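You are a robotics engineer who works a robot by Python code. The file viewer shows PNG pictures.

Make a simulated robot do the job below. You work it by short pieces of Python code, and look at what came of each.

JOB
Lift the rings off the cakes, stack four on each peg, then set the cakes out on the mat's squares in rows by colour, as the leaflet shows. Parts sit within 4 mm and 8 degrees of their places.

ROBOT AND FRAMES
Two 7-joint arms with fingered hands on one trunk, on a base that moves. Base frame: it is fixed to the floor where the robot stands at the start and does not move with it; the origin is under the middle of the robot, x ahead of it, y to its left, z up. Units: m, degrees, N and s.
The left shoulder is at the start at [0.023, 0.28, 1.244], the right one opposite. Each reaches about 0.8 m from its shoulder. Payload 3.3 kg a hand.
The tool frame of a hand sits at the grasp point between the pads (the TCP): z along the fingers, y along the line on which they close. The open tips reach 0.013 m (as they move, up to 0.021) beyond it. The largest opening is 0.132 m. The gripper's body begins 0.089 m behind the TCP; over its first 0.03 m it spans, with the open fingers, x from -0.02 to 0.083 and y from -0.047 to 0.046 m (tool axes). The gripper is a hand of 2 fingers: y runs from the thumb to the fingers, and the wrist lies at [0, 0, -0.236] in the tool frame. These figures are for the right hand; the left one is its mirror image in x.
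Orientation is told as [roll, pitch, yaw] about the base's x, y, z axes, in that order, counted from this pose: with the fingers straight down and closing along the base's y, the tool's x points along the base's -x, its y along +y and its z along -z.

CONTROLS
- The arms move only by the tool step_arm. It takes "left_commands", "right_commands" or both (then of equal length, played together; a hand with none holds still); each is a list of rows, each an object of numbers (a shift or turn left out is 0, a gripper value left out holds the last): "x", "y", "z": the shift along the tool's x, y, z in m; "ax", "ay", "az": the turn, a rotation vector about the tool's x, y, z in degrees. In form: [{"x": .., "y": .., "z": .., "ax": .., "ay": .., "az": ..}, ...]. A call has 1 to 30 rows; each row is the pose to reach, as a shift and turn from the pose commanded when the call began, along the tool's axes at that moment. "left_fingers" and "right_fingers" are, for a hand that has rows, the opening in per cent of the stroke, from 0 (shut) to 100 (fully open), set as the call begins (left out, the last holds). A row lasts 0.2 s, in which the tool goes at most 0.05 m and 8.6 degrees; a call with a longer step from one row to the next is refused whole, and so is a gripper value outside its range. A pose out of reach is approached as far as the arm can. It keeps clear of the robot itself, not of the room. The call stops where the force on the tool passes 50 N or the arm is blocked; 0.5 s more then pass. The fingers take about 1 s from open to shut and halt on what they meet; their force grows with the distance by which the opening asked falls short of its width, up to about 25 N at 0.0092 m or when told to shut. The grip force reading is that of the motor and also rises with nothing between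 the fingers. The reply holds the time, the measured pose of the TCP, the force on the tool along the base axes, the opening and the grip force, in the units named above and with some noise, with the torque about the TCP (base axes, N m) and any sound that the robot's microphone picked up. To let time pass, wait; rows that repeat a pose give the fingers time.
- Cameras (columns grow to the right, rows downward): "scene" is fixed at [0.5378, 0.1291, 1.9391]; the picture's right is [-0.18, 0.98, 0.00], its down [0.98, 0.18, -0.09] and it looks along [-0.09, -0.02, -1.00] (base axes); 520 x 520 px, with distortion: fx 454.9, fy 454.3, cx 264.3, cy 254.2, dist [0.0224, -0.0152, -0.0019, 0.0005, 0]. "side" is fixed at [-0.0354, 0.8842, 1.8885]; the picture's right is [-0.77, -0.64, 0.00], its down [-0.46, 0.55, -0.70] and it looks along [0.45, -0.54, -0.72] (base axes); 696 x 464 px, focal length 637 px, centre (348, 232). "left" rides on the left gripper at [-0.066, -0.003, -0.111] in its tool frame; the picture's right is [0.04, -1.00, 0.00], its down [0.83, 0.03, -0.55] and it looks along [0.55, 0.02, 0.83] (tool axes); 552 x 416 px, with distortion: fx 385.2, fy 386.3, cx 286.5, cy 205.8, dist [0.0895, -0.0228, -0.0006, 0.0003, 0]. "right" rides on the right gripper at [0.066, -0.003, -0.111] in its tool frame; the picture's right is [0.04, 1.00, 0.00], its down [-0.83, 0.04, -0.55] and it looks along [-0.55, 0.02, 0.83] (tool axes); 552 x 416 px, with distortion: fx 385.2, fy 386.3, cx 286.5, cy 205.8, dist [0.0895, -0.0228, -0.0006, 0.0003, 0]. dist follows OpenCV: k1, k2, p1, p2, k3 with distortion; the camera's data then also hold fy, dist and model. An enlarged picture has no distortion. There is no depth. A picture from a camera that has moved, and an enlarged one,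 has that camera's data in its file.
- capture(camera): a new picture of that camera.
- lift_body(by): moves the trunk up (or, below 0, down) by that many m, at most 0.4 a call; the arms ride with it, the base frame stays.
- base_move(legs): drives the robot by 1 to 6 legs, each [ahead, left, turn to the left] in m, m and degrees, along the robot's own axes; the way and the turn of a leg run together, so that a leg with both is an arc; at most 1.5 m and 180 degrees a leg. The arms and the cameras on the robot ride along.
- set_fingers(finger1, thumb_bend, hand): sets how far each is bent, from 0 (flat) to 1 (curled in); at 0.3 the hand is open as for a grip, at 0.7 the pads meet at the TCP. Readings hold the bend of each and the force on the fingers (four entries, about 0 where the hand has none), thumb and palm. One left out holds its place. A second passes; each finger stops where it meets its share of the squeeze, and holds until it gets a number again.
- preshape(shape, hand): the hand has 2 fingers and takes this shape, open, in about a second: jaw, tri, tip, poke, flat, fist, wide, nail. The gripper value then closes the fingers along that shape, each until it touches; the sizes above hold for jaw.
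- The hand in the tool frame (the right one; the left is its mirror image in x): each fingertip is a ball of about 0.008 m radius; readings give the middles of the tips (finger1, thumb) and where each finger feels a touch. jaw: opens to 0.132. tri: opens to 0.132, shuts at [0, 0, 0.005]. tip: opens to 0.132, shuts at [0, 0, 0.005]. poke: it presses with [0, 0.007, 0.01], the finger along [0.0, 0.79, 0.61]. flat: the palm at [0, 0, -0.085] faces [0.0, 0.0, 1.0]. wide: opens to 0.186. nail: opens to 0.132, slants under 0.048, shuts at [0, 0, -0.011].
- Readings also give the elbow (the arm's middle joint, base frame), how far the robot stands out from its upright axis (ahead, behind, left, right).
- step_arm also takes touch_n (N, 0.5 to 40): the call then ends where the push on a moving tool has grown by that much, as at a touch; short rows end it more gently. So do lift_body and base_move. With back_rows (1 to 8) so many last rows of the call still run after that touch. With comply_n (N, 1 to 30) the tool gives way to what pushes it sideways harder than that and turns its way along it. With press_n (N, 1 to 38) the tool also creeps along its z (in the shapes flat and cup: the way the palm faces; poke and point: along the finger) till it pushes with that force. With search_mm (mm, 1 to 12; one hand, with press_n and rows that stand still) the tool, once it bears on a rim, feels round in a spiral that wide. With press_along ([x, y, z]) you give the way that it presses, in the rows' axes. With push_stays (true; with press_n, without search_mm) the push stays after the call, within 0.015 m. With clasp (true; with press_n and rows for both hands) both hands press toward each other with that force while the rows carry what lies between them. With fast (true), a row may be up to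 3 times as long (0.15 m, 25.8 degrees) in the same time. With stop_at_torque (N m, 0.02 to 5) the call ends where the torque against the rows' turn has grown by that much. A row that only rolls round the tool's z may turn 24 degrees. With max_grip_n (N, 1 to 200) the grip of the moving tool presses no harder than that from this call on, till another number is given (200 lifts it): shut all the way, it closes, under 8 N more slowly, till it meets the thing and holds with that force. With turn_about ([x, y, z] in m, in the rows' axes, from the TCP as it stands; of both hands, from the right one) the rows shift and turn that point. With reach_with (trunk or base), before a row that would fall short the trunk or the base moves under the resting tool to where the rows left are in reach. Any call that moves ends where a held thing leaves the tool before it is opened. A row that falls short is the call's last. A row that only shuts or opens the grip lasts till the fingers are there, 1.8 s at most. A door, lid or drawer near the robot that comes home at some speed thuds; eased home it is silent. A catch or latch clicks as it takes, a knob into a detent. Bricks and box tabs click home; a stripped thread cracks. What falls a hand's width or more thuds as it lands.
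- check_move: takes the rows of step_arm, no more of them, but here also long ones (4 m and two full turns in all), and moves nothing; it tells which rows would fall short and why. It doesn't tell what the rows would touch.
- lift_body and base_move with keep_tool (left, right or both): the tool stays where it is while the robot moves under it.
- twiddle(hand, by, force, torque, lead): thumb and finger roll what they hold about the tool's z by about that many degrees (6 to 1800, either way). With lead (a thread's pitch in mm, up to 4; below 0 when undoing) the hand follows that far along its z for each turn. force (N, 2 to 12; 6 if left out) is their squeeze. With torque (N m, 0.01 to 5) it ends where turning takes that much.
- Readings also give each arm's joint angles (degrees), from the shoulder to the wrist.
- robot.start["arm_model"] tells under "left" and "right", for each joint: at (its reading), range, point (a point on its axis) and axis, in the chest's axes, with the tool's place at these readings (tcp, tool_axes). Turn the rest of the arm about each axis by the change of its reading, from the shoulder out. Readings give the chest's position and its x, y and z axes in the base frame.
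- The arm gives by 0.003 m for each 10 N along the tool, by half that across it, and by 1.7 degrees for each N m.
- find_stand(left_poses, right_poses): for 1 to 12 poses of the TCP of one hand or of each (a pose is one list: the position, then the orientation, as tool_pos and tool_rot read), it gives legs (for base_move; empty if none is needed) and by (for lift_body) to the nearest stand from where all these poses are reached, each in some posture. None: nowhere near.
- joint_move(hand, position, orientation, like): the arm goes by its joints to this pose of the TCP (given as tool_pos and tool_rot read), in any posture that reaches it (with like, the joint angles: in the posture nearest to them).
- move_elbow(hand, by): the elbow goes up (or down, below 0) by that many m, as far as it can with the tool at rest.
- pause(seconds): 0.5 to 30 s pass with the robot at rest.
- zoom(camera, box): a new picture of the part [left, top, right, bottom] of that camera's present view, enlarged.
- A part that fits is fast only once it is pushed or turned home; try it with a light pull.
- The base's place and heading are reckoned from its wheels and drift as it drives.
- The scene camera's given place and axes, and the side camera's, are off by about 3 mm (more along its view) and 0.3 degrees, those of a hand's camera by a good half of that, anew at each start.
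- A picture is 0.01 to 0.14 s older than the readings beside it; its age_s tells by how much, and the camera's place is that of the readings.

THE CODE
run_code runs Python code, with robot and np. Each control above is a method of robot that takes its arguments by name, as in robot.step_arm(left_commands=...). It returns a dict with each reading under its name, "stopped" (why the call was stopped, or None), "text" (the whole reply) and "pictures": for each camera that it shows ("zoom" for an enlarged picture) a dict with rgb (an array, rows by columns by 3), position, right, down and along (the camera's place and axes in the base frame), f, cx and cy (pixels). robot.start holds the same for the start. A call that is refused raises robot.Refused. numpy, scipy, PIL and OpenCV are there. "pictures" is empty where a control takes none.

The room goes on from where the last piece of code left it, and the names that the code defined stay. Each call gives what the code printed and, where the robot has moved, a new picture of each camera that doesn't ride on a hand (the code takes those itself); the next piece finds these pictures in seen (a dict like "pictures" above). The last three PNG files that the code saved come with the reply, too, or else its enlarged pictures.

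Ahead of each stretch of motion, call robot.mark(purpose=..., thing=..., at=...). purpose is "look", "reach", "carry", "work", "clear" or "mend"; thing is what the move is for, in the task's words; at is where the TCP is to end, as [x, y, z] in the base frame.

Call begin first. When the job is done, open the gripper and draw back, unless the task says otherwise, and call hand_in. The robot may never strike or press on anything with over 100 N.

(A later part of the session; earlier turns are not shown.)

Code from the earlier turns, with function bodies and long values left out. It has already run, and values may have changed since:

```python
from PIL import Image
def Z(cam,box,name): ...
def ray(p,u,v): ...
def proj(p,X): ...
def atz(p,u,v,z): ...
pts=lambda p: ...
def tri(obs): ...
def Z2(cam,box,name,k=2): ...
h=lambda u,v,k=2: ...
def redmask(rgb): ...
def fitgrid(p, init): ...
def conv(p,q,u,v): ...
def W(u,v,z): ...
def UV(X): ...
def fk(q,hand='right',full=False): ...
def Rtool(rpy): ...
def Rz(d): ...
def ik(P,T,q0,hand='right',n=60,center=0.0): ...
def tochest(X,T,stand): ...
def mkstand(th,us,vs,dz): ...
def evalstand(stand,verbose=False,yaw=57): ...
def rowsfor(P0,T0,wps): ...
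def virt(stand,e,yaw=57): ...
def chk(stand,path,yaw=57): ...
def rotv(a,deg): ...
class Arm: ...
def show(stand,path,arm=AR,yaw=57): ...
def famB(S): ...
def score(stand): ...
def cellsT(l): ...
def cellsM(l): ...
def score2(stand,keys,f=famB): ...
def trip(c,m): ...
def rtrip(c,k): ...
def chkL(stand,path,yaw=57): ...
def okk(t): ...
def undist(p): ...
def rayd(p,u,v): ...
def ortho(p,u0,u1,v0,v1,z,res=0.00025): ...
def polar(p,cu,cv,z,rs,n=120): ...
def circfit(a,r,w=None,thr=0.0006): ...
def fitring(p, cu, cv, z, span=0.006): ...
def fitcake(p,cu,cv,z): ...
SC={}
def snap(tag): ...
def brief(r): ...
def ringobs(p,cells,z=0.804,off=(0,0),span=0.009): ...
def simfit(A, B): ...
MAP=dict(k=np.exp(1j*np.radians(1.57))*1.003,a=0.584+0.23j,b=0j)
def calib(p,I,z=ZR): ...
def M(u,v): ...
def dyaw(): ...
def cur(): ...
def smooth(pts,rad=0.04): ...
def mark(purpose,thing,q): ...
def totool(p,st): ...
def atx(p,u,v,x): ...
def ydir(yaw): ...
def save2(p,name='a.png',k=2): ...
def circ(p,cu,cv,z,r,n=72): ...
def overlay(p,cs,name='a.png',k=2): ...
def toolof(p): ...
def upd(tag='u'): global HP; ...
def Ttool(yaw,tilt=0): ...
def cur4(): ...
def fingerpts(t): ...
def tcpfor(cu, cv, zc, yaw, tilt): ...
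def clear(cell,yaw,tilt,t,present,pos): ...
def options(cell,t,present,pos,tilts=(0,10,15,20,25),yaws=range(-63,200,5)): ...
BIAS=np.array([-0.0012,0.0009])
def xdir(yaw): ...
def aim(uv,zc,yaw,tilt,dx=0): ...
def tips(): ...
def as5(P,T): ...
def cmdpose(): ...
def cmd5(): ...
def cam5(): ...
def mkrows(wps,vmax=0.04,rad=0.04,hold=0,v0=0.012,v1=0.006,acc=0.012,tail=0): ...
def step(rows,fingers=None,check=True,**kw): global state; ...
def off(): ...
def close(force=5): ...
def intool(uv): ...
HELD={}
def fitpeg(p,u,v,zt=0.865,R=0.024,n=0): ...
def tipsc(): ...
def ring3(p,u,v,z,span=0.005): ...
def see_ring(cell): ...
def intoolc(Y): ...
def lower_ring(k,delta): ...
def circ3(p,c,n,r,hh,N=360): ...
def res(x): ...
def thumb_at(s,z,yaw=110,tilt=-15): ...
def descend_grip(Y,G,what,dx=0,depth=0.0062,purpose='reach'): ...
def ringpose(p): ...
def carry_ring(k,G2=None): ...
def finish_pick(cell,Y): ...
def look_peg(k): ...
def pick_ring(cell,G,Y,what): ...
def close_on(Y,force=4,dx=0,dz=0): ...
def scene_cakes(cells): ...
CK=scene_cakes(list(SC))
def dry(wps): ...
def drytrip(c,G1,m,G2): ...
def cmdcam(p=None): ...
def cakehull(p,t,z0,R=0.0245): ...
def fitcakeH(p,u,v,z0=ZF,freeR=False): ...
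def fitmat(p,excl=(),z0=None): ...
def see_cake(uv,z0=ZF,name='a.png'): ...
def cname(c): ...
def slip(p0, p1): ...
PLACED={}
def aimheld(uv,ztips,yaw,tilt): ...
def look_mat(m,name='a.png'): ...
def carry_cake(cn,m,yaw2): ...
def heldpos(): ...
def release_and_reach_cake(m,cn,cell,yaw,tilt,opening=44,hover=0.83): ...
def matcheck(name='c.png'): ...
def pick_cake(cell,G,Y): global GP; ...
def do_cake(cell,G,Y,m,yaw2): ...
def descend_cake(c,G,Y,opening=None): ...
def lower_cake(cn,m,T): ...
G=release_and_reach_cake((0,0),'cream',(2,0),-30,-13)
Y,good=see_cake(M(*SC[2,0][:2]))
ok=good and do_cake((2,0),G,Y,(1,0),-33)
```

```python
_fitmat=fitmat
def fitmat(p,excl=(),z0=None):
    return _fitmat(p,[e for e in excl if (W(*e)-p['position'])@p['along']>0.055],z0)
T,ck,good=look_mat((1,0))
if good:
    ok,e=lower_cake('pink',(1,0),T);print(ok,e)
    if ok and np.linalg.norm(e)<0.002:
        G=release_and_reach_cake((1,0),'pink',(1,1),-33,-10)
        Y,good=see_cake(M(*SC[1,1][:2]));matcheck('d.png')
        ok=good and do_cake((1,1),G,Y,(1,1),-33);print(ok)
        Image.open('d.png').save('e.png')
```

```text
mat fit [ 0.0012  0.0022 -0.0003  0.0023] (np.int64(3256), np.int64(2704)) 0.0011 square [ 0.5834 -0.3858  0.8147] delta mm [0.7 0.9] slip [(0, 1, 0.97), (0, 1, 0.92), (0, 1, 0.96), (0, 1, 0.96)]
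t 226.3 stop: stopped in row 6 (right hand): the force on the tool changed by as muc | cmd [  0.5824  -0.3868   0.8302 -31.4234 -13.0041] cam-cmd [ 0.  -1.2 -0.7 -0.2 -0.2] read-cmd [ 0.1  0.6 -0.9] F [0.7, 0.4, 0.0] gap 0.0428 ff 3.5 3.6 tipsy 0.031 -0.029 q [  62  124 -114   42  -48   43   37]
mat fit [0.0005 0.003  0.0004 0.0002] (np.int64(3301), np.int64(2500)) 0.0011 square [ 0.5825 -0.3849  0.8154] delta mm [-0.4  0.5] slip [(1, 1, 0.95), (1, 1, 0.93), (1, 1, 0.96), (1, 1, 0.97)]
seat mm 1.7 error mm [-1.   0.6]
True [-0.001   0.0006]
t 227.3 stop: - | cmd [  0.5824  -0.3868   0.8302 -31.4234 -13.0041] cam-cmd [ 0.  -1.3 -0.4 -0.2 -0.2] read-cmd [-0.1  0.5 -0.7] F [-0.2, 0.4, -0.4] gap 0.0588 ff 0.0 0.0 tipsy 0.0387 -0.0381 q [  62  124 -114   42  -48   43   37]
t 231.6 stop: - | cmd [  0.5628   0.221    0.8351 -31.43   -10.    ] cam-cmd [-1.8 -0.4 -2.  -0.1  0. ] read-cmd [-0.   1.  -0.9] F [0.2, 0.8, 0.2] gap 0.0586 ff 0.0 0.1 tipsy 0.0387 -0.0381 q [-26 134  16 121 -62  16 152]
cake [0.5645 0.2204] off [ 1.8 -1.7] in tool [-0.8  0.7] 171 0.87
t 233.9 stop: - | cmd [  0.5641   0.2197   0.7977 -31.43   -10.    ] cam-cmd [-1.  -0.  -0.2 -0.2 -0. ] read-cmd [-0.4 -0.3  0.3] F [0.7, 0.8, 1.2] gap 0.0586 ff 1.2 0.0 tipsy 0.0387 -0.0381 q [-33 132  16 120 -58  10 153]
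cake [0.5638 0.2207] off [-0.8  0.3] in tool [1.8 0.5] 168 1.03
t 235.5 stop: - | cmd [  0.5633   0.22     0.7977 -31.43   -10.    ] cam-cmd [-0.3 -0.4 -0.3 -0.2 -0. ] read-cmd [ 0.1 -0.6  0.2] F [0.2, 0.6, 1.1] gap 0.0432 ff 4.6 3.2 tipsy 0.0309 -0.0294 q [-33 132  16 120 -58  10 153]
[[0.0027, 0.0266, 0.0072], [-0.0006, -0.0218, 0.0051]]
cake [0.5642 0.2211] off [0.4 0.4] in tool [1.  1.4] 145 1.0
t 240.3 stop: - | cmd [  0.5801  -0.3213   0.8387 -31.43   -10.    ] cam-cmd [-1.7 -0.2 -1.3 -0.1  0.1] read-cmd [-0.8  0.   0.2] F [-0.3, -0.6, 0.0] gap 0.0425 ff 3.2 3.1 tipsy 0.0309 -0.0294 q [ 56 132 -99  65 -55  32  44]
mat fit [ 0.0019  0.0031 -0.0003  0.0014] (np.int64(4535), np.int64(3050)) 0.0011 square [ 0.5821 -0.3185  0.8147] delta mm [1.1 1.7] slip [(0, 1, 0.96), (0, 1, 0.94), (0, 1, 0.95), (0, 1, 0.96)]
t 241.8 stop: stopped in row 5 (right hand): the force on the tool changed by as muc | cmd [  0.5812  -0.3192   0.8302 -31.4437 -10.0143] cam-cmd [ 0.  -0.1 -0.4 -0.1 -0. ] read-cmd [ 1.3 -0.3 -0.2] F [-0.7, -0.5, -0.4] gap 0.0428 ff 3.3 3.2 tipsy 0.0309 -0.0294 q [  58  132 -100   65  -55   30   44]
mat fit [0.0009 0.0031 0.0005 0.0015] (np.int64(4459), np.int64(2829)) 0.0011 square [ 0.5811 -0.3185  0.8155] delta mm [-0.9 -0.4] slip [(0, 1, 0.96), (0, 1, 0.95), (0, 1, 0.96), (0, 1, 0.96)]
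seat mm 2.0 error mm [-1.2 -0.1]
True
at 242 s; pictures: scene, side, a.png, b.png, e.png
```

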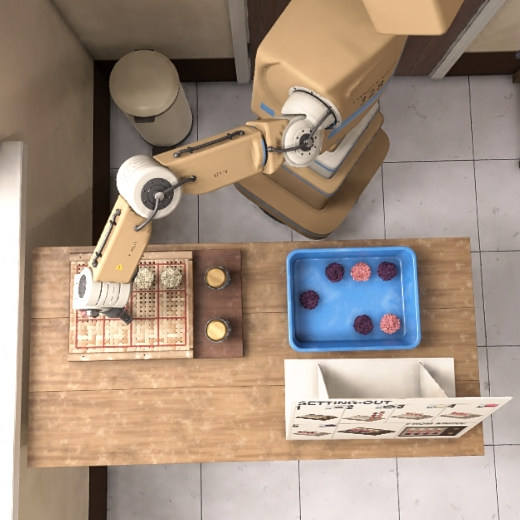

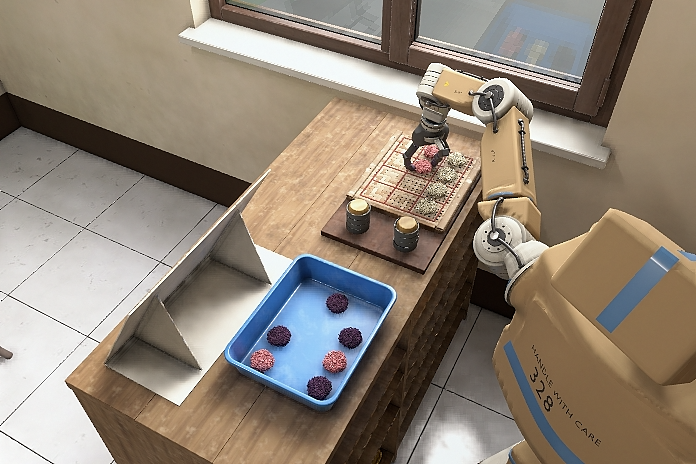

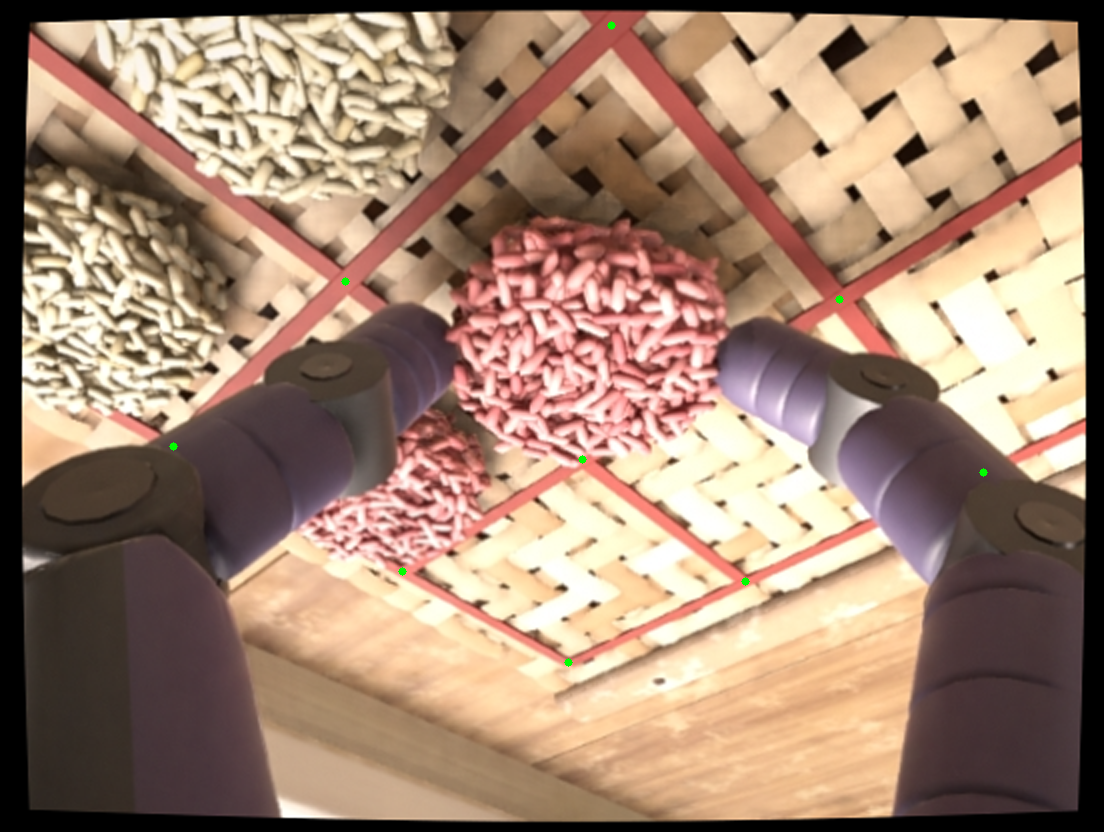

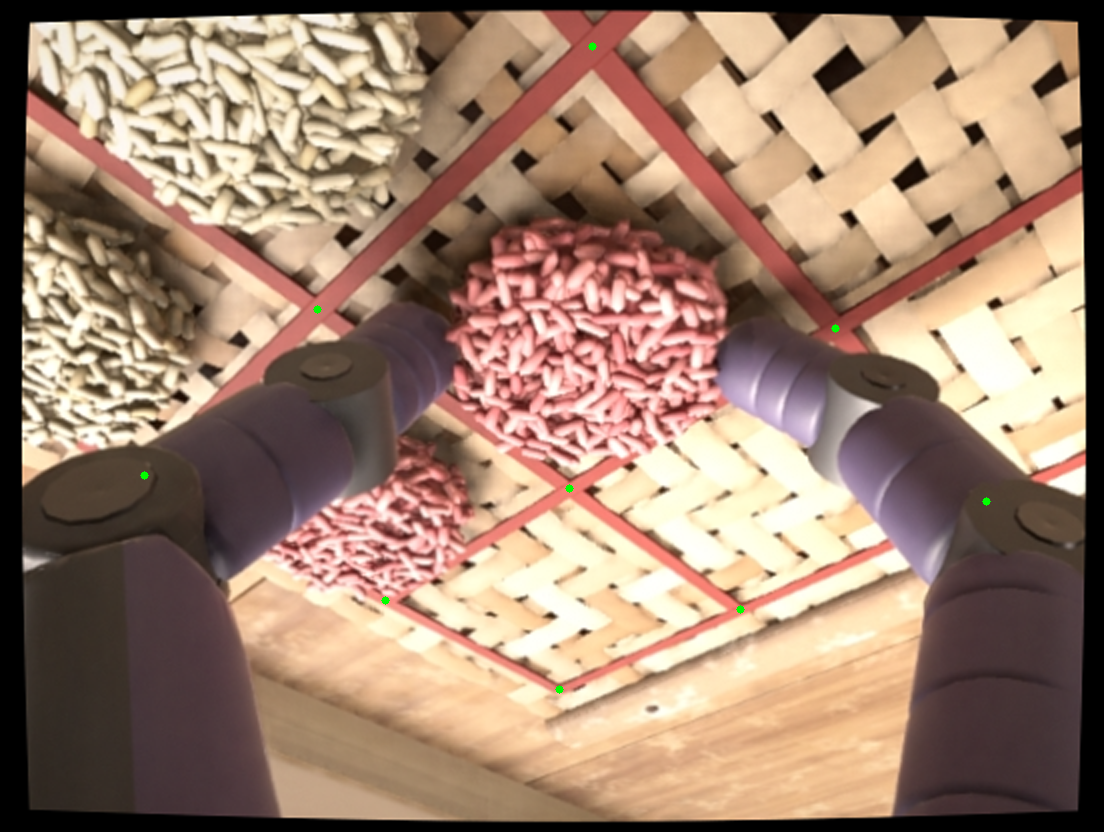

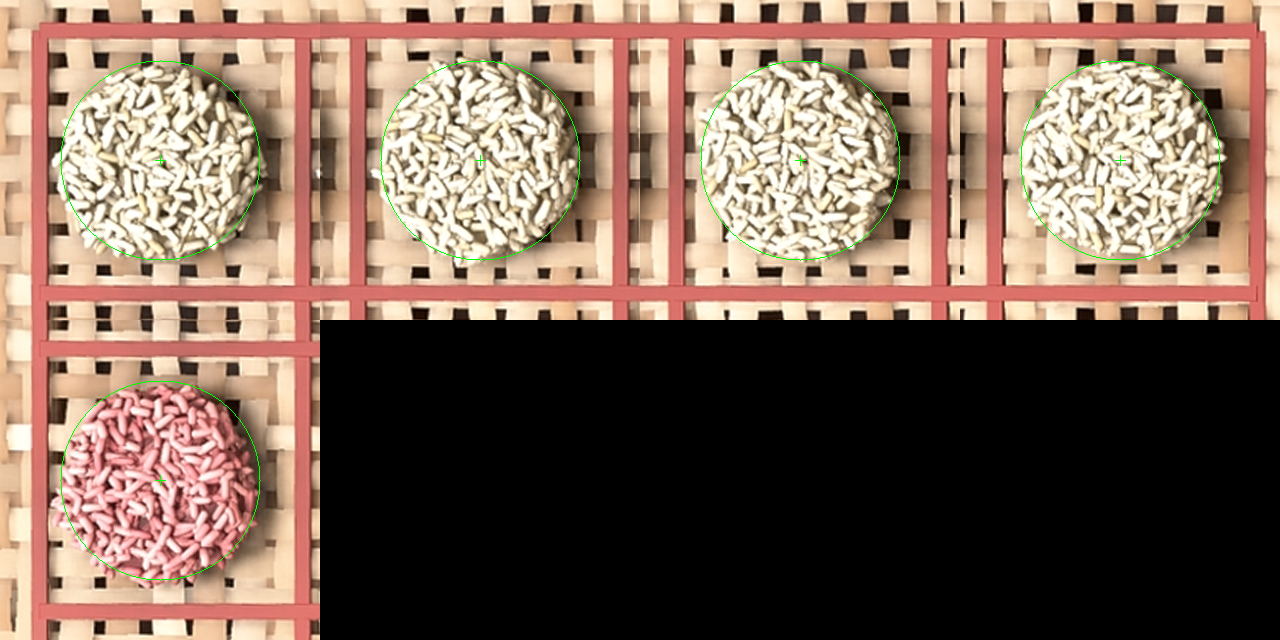

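```python
LEFT=[(0,1),(0,2),(0,3),(1,0),(2,2),(2,3)]
def refresh(cells):
    N=scene_cakes(cells)
    for c in cells:
        print(c,((N[c][:2]-CK[c][:2])*1e3).round(1),N[c][2:])
        if N[c][3]>0.8: SC[c][:2]=N[c][:2]+[0.0012,0.0]
refresh(LEFT)
def descend_cake(c,G,Y,opening=None):
    g=aim(Y,0.7931,*G);k=cmd5();mark('reach',cname(c),g)
    return step(mkrows([np.r_[g[:2],k[2]-0.012,g[3:]],g],vmax=0.005,v0=0.005,v1=0.002,rad=0.008,acc=0.002),fingers=opening,touch_n=2.5)
MOFF=np.array([0.001,0.002])
G=release_and_reach_cake((1,1),'pink',(2,3),59,-12)
Y,good=see_cake(M(*SC[2,3][:2]));matcheck('d.png')
ok=good and do_cake((2,3),G,Y,(1,2),57);print(ok)
Image.open('d.png').save('e.png')
```

```text
(0, 1) [-0.9 -3.2] [0.0247 0.9583 0.0008]
(0, 2) [-0.6 -3.1] [0.0251 0.9417 0.0009]
(0, 3) [-0.2 -3.1] [0.0246 0.9417 0.0009]
(1, 0) [-1.1 -3.5] [0.0246 0.95   0.0008]
(2, 2) [-0.5 -3.7] [0.0247 0.9667 0.0009]
(2, 3) [-0.3 -3.9] [0.0252 0.9417 0.0008]
t 242.8 stop: - | cmd [  0.5812  -0.3192   0.8302 -31.4437 -10.0143] cam-cmd [-0.  -0.2 -0.3 -0.1 -0. ] read-cmd [ 1.3 -0.4 -0. ] F [0.1, 1.2, 0.6] gap 0.0585 ff 0.1 0.0 tipsy 0.0374 -0.038 q [  57  132 -100   65  -55   30   44]
t 247.6 stop: - | cmd [  0.6253   0.35     0.8351  60.57   -12.    ] cam-cmd [-1.9  0.3 -1.4 -0.2  0.1] read-cmd [ 0.1 -0.1 -1. ] F [-0.5, -0.1, 0.9] gap 0.0582 ff 0.0 0.1 tipsy 0.0374 -0.0366 q [-39 137  24  98 -48  18  54]
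cake [0.6256 0.3514] off [1.4 0.5] in tool [-0.2  0.7] 180 1.04
t 249.7 stop: - | cmd [  0.6261   0.3508   0.7982  60.57   -12.    ] cam-cmd [-1.3  0.  -0.8 -0.  -0. ] read-cmd [-0.4  1.4  0.4] F [0.1, -0.2, -0.1] gap 0.0582 ff 0.0 0.0 tipsy 0.0374 -0.0366 q [-45 136  24  97 -44  14  54]
cake [0.6247 0.3509] off [-0.9 -0.5] in tool [2.  1.1] 171 1.02
t 250.8 stop: - | cmd [  0.6252   0.3503   0.7982  60.57   -12.    ] cam-cmd [-1.4  2.  -0.8 -0.2  0. ] read-cmd [-0.9  0.7  0.3] F [0.2, 0.2, 0.9] gap 0.0438 ff 3.6 2.9 tipsy 0.0323 -0.0291 q [-45 136  24  97 -44  14  54]
[[0.0013, 0.0278, 0.009], [0.0002, -0.0244, 0.0059]]
cake [0.6234 0.3521] off [-1.2  1.2] in tool [0.9 2.5] 149 0.93
t 256.1 stop: - | cmd [  0.5811  -0.2552   0.8392  58.57   -12.    ] cam-cmd [-1.2 -0.9  0.  -0.1  0.2] read-cmd [-1.5 -1.5 -0.8] F [-0.3, -0.3, -0.1] gap 0.0429 ff 3.2 3.2 tipsy 0.0319 -0.0291 q [ 58 133 -98  67 -55  45 -44]
mat fit [ 0.0011  0.0019  0.0004 -0.0004] (np.int64(4143), np.int64(4217)) 0.0012 square [ 0.5794 -0.2533  0.8154] delta mm [ 0.1 -0.1] slip [(-3, 2, 0.95), (-1, 2, 0.91), (-2, 2, 0.91), (-2, 1, 0.92)]
t 257.5 stop: stopped in row 5 (right hand): the force on the tool changed by as muc | cmd [  0.5801  -0.2558   0.8304  58.5576 -11.9968] cam-cmd [-1.9  0.9 -0.  -0.1  0.2] read-cmd [-0.9  0.6  0.7] F [-0.3, 0.3, -1.3] gap 0.0429 ff 3.3 3.4 tipsy 0.0319 -0.0291 q [ 59 133 -99  67 -54  44 -44]
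mat fit [ 0.001   0.0011  0.0006 -0.0013] (np.int64(3734), np.int64(3769)) 0.0012 square [ 0.5794 -0.2542  0.8156] delta mm [ 1.1 -0.3] slip [(-3, 2, 0.96), (-1, 2, 0.89), (-2, 2, 0.88), (-2, 1, 0.92)]
seat mm 1.6 error mm [ 0.1 -0.4]
True
at 258 s; pictures: scene, side, a.png, b.png, e.png
```

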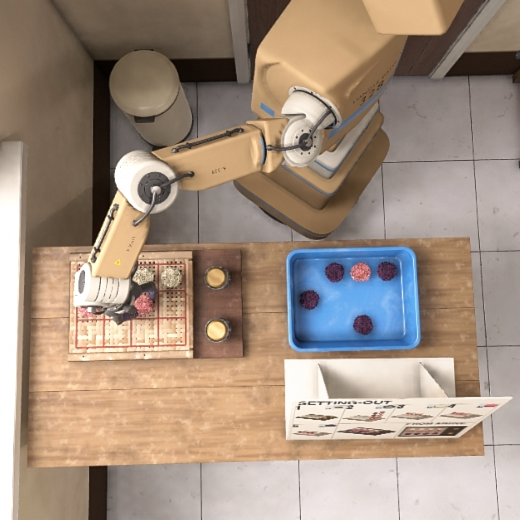

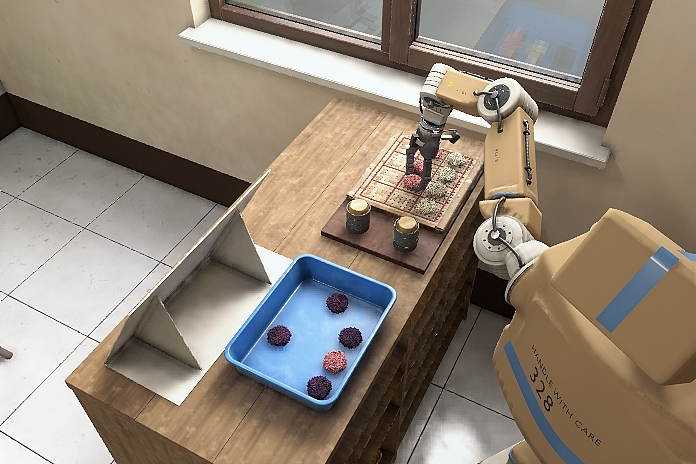

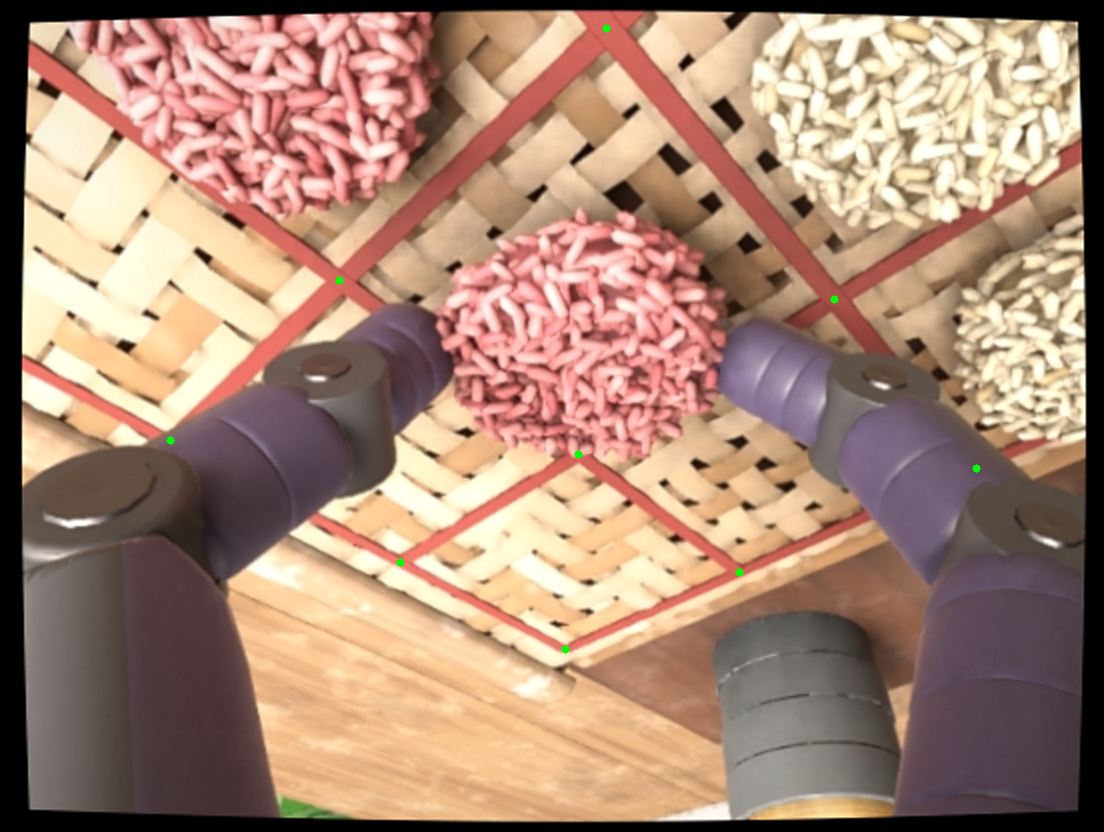

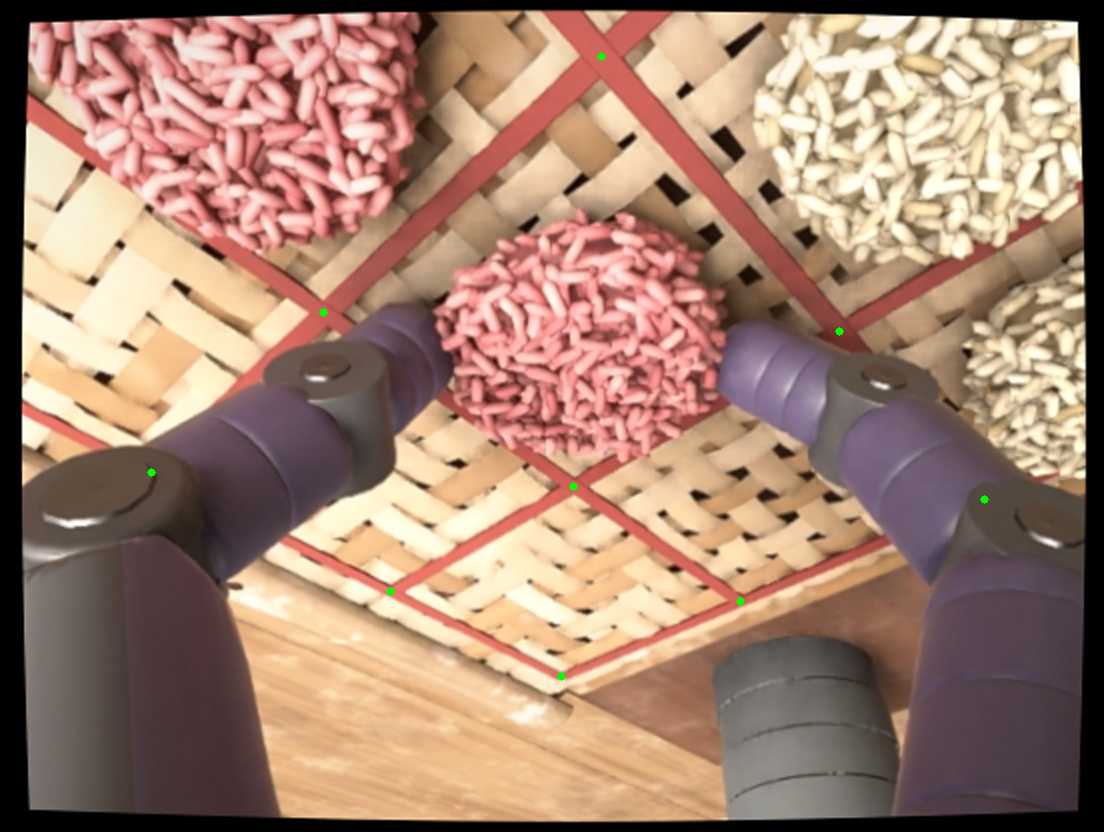

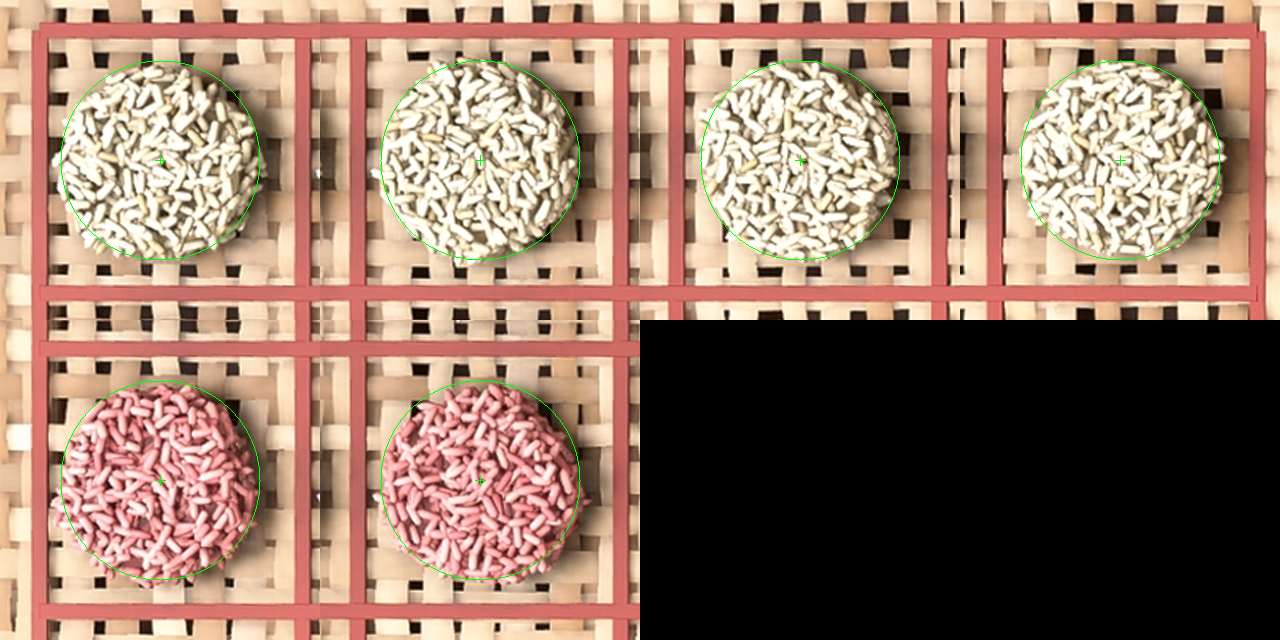

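```python
refresh([(0,1),(0,2),(0,3),(1,0),(2,2)])
BIAS[:]=[0.0004,0.0008]
G=release_and_reach_cake((1,2),'pink',(0,2),50,6)
Y,good=see_cake(M(*SC[0,2][:2]));matcheck('d.png')
ok=good and do_cake((0,2),G,Y,(1,3),57);print(ok)
Image.open('d.png').save('e.png')
```

```text
(0, 1) [-0.8 -3.5] [0.0247 0.9583 0.0008]
(0, 2) [-0.4 -3.4] [0.0252 0.9167 0.0009]
(0, 3) [ 0.1 -3.4] [0.0246 0.9417 0.0009]
(1, 0) [-1.1 -3.9] [0.0246 0.9333 0.0008]
(2, 2) [-0.3 -4.3] [0.0247 0.9583 0.0009]
t 258.7 stop: - | cmd [  0.5801  -0.2558   0.8304  58.5576 -11.9968] cam-cmd [-1.8  1.2 -0.4 -0.1  0.2] read-cmd [-0.8  0.9  0.3] F [0.0, -1.3, 0.5] gap 0.062 ff 0.4 0.1 tipsy 0.0403 -0.0377 q [ 59 133 -99  67 -54  44 -44]
t 263.6 stop: - | cmd [ 0.4975  0.28    0.8352 51.57    6.    ] cam-cmd [-0.7  0.1 -0.1 -0.   0. ] read-cmd [-0.4  0.9  0.4] F [0.4, 0.0, 0.2] gap 0.0584 ff 0.0 0.0 tipsy 0.0375 -0.037 q [-34 136  27 118 -57  27  76]
cake [0.496  0.2805] off [0.4 0.1] in tool [0.2 1.3] 180 1.01
t 265.9 stop: - | cmd [ 0.4973  0.2805  0.7983 51.57    6.    ] cam-cmd [-0.9  0.6 -1.9  0.1  0.1] read-cmd [-0.7  0.2 -0.1] F [0.0, -0.3, 0.1] gap 0.0584 ff 0.1 0.0 tipsy 0.0375 -0.037 q [-40 136  26 117 -53  22  76]
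cake [0.496  0.2815] off [-0.   0.9] in tool [-0.2  1.5] 154 1.12
t 267.3 stop: - | cmd [ 0.4973  0.2814  0.7983 51.57    6.    ] cam-cmd [-2.3 -0.3 -0.   0.   0.1] read-cmd [1.  0.8 0.1] F [-0.2, -1.0, 0.1] gap 0.0423 ff 3.7 3.4 tipsy 0.0303 -0.0292 q [-40 136  26 117 -53  22  76]
[[-0.0005, 0.026, 0.0057], [-0.0002, -0.0228, 0.0042]]
cake [0.4955 0.2822] off [-0.5  0.7] in tool [0.3 1.7] 139 1.09
t 272.5 stop: - | cmd [ 0.5795 -0.1875  0.8393 58.57    6.    ] cam-cmd [-1.8 -0.3 -1.1 -0.2  0.1] read-cmd [-1.  -0.4 -0.8] F [-0.1, -0.4, -0.6] gap 0.0424 ff 3.3 3.4 tipsy 0.0303 -0.0292 q [ 38 131 -81  87 -59  32 -23]
mat fit [0.0012 0.0018 0.0003 0.0009] (np.int64(3806), np.int64(3764)) 0.0011 square [ 0.5777 -0.1871  0.8153] delta mm [ 0.  -0.1] slip [(0, 1, 0.95), (0, 1, 0.96), (0, 1, 0.94), (0, 1, 0.94)]
t 274.0 stop: stopped in row 5 (right hand): the force on the tool changed by as muc | cmd [ 0.5785 -0.1871  0.8297 58.5645  6.0062] cam-cmd [-0.2  0.4 -0.1 -0.3  0.1] read-cmd [-0.  -1.   1.1] F [0.0, -0.4, 0.0] gap 0.0424 ff 3.5 3.5 tipsy 0.0303 -0.0292 q [ 39 130 -82  87 -58  31 -22]
mat fit [ 0.0002  0.0022  0.0002 -0.0005] (np.int64(4131), np.int64(4281)) 0.0011 square [ 0.5769 -0.1867  0.8152] delta mm [ 0.2 -0.1] slip [(0, 1, 0.94), (0, 1, 0.96), (0, 1, 0.93), (0, 1, 0.95)]
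seat mm 1.3 error mm [-0.1 -0.4]
True
at 274 s; pictures: scene, side, a.png, b.png, e.png
```

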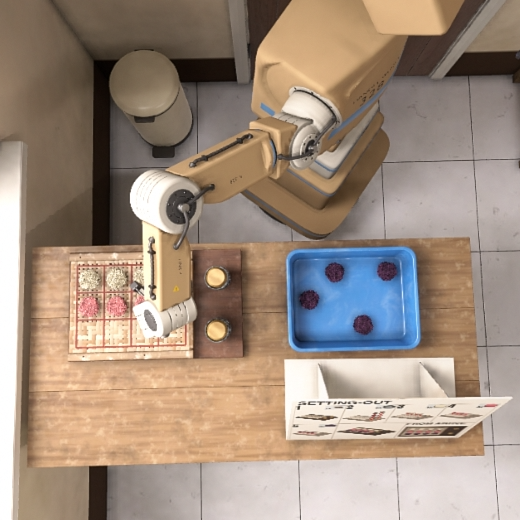

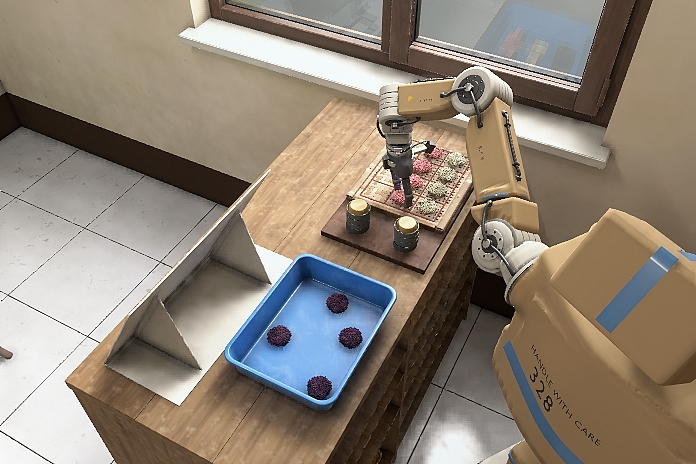

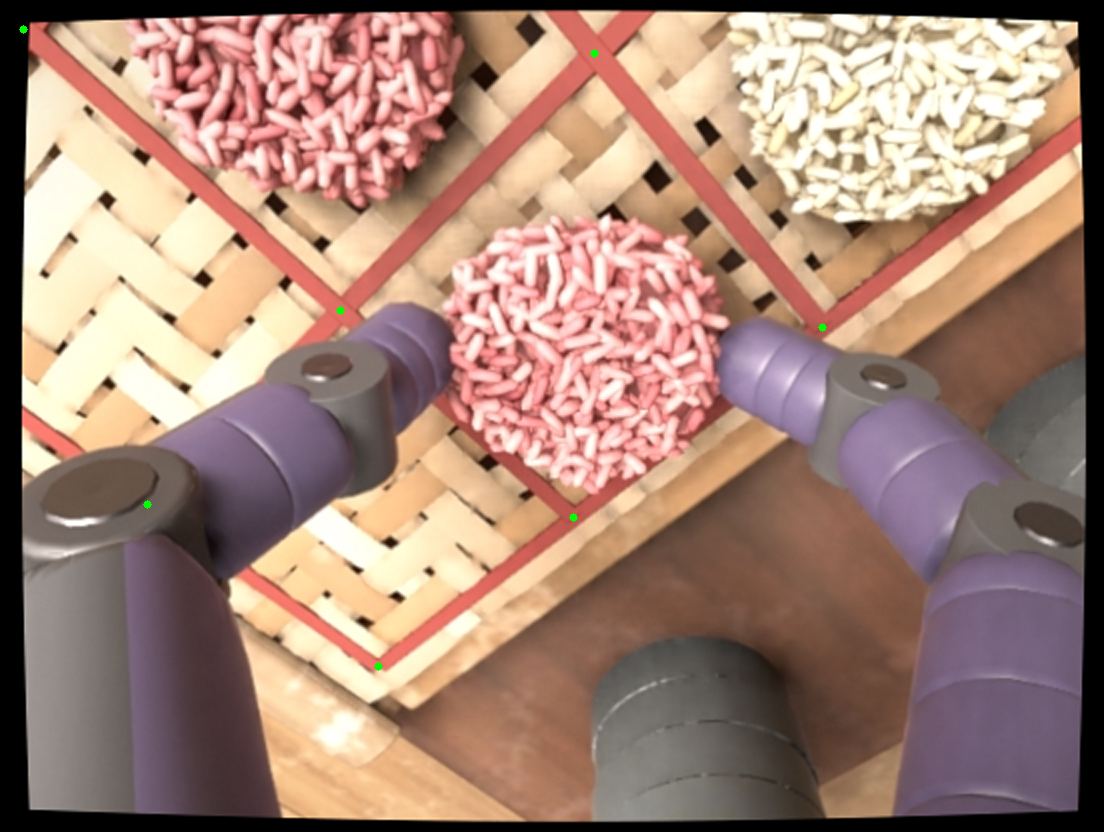

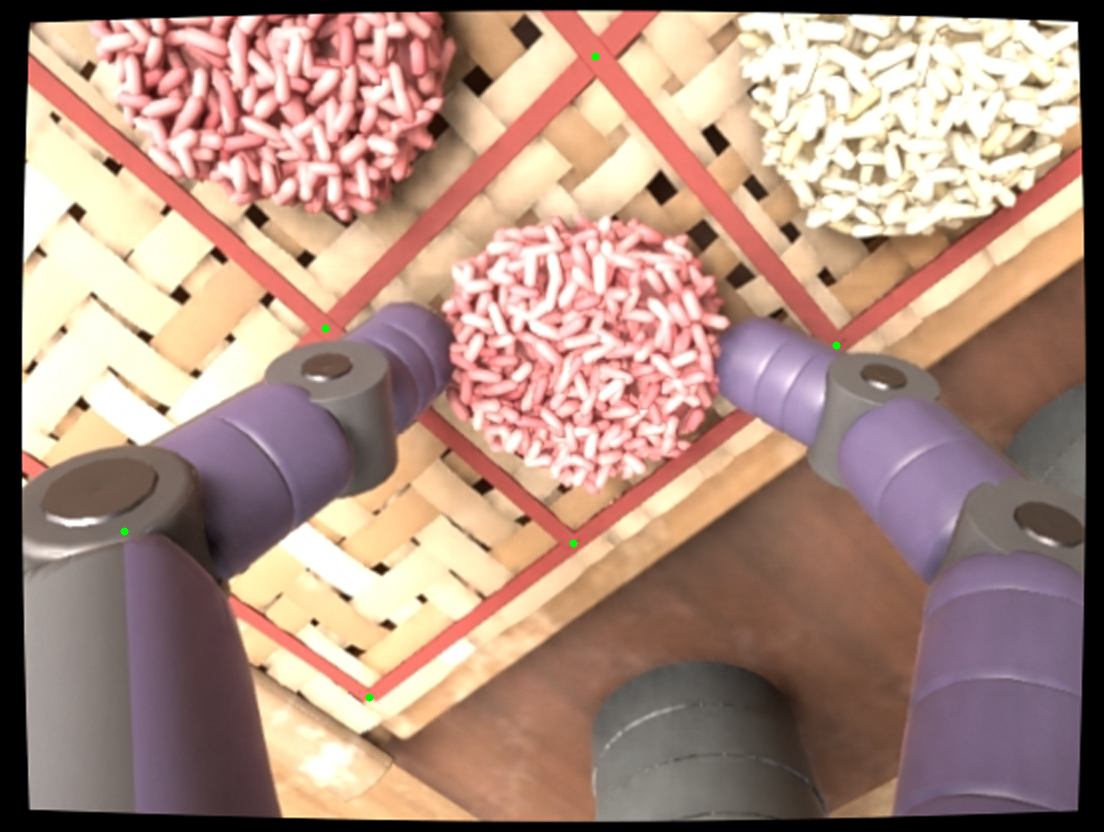

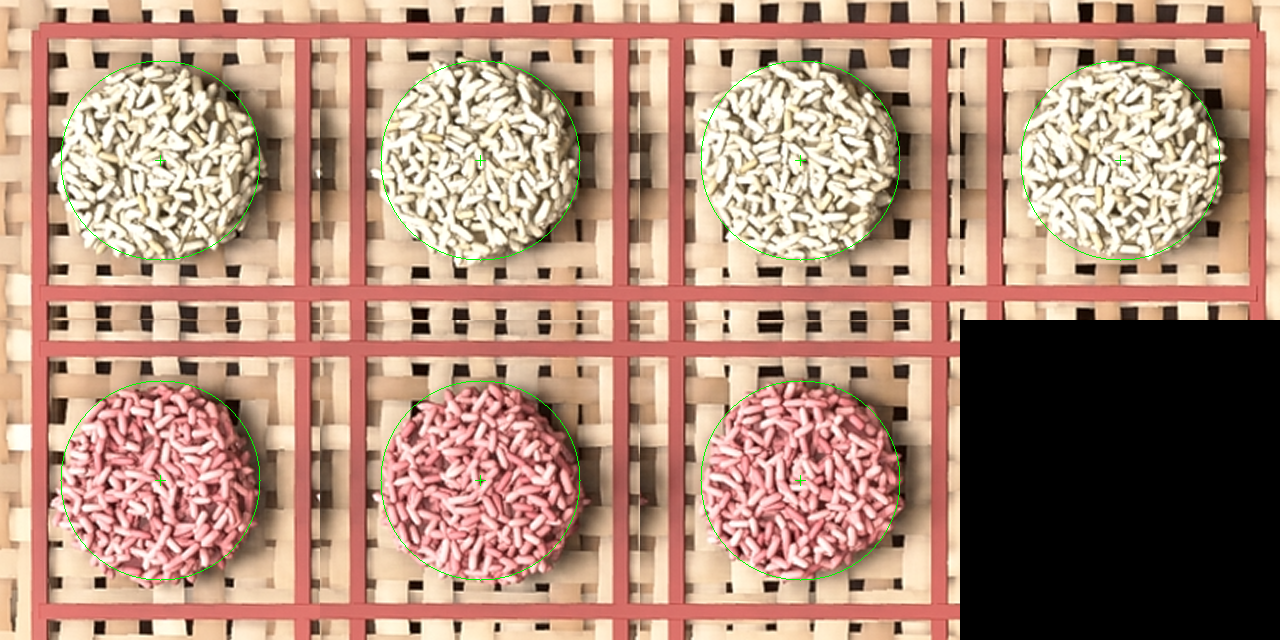

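```python
print(cmd5(), MAP, BIAS, PLACED)
print({k:np.round(v,4) for k,v in SC.items()})
```

```text
[ 0.5785 -0.1871  0.8297 58.5645  6.0062] {'k': np.complex128(1.002623471544397+0.02748043500859874j), 'a': (0.584+0.23j), 'b': np.complex128(0.5842634414254433+0.2553117833704948j)} [0.0004 0.0008] {(0, 1): 'cream', (0, 2): 'cream', (0, 3): 'cream', (0, 0): 'cream', (1, 0): 'pink', (1, 1): 'pink', (1, 2): 'pink'}
{(0, 0): array([0.4973, 0.1301, 0.0271, 1.    , 0.0001]), (0, 1): array([0.4957, 0.1921, 0.0271, 1.    , 0.    ]), (0, 2): array([0.4964, 0.2575, 0.0252, 0.9417, 0.0009]), (0, 3): array([0.4955, 0.3229, 0.027 , 1.    , 0.0001]), (1, 0): array([0.5622, 0.1261, 0.0246, 0.925 , 0.0008]), (1, 1): array([0.5616, 0.1974, 0.0271, 1.    , 0.0001]), (1, 2): array([0.5626, 0.2619, 0.0271, 1.    , 0.0001]), (1, 3): array([0.5611, 0.3276, 0.0249, 0.9583, 0.0008]), (2, 0): array([0.6286, 0.1314, 0.027 , 1.    , 0.0001]), (2, 1): array([0.6279, 0.1969, 0.0248, 0.9667, 0.0008]), (2, 2): array([0.6277, 0.2576, 0.0271, 1.    , 0.    ]), (2, 3): array([0.6264, 0.3242, 0.027 , 1.    , 0.0001])}
at 274 s; pictures: none, as the robot has not moved
```

```python
refresh([(0,1),(0,3),(1,0),(2,2)])
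Z2('scene',[60,200,440,400],'a.png')
```

```text
(0, 1) [-0.9 -3.6] [0.0246 0.9583 0.0008]
(0, 3) [ 0.  -3.5] [0.0246 0.9417 0.0009]
(1, 0) [-1.2 -3.9] [0.0246 0.9333 0.0008]
(2, 2) [-0.4 -4.3] [0.0246 0.9583 0.0009]
at 274 s; pictures: a.png
```

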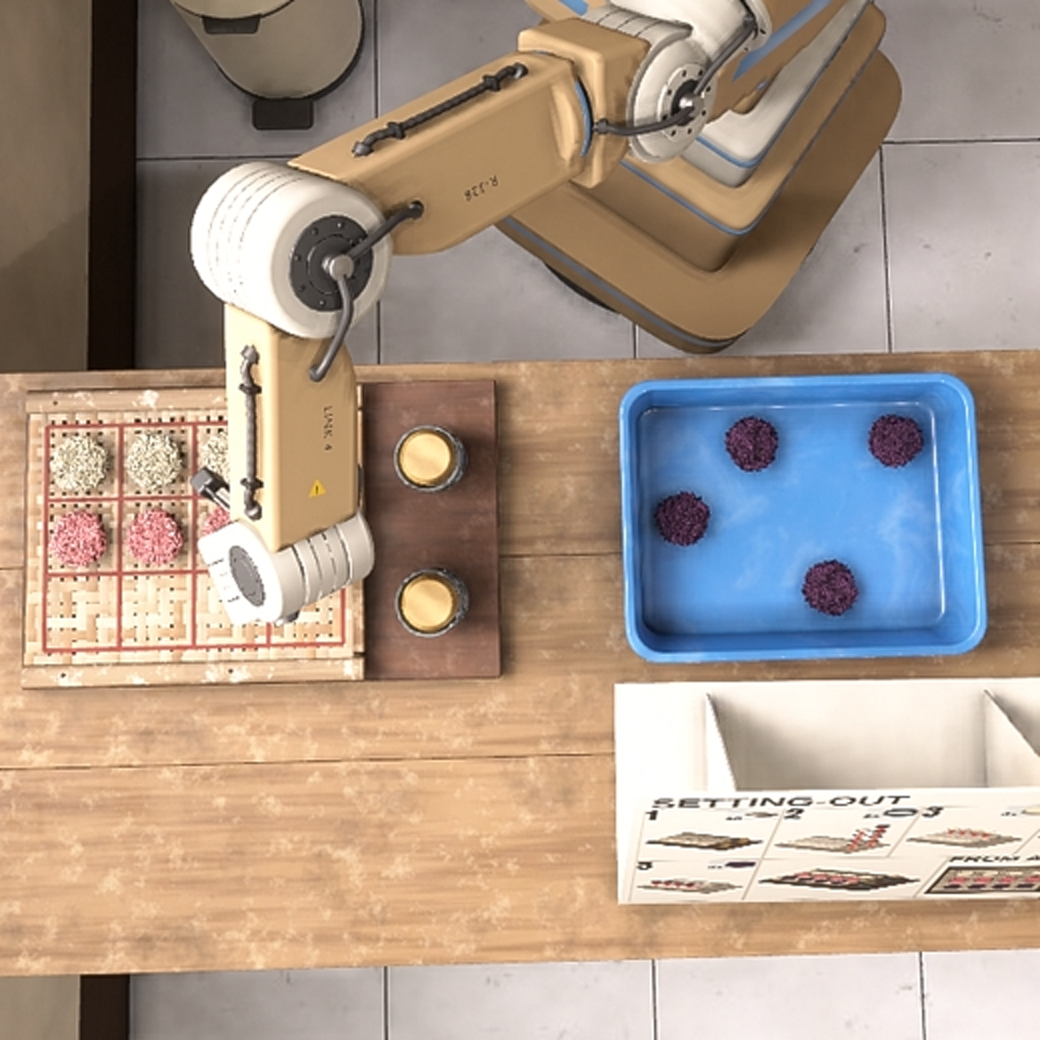

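```python
BIAS[:]=[0.0003,0.0008]
G=release_and_reach_cake((1,3),'pink',(0,3),-34,12)
Y,good=see_cake(M(*SC[(0,3)][:2])); matcheck('d.png'); print(good)
```

```text
t 275.0 stop: - | cmd [ 0.5785 -0.1871  0.8297 58.5645  6.0062] cam-cmd [-0.1  0.3  0.1 -0.3  0.1] read-cmd [-0.  -1.   1.3] F [0.3, 0.7, 0.0] gap 0.0583 ff 0.0 0.1 tipsy 0.0379 -0.0382 q [ 39 130 -82  87 -58  31 -22]
t 279.9 stop: - | cmd [  0.4939   0.344    0.8351 -32.43    12.    ] cam-cmd [ 0.5 -0.1  0.1  0.2  0.1] read-cmd [ 0.4 -0.5  0.4] F [0.2, 0.4, -0.1] gap 0.0586 ff 0.1 0.1 tipsy 0.0379 -0.0382 q [-37 132  31 113 -48  25 159]
cake [0.4931 0.348 ] off [0.1 2. ] in tool [2.3 2.2] 180 1.11
True
at 280 s; pictures: scene, side, a.png, d.png
```

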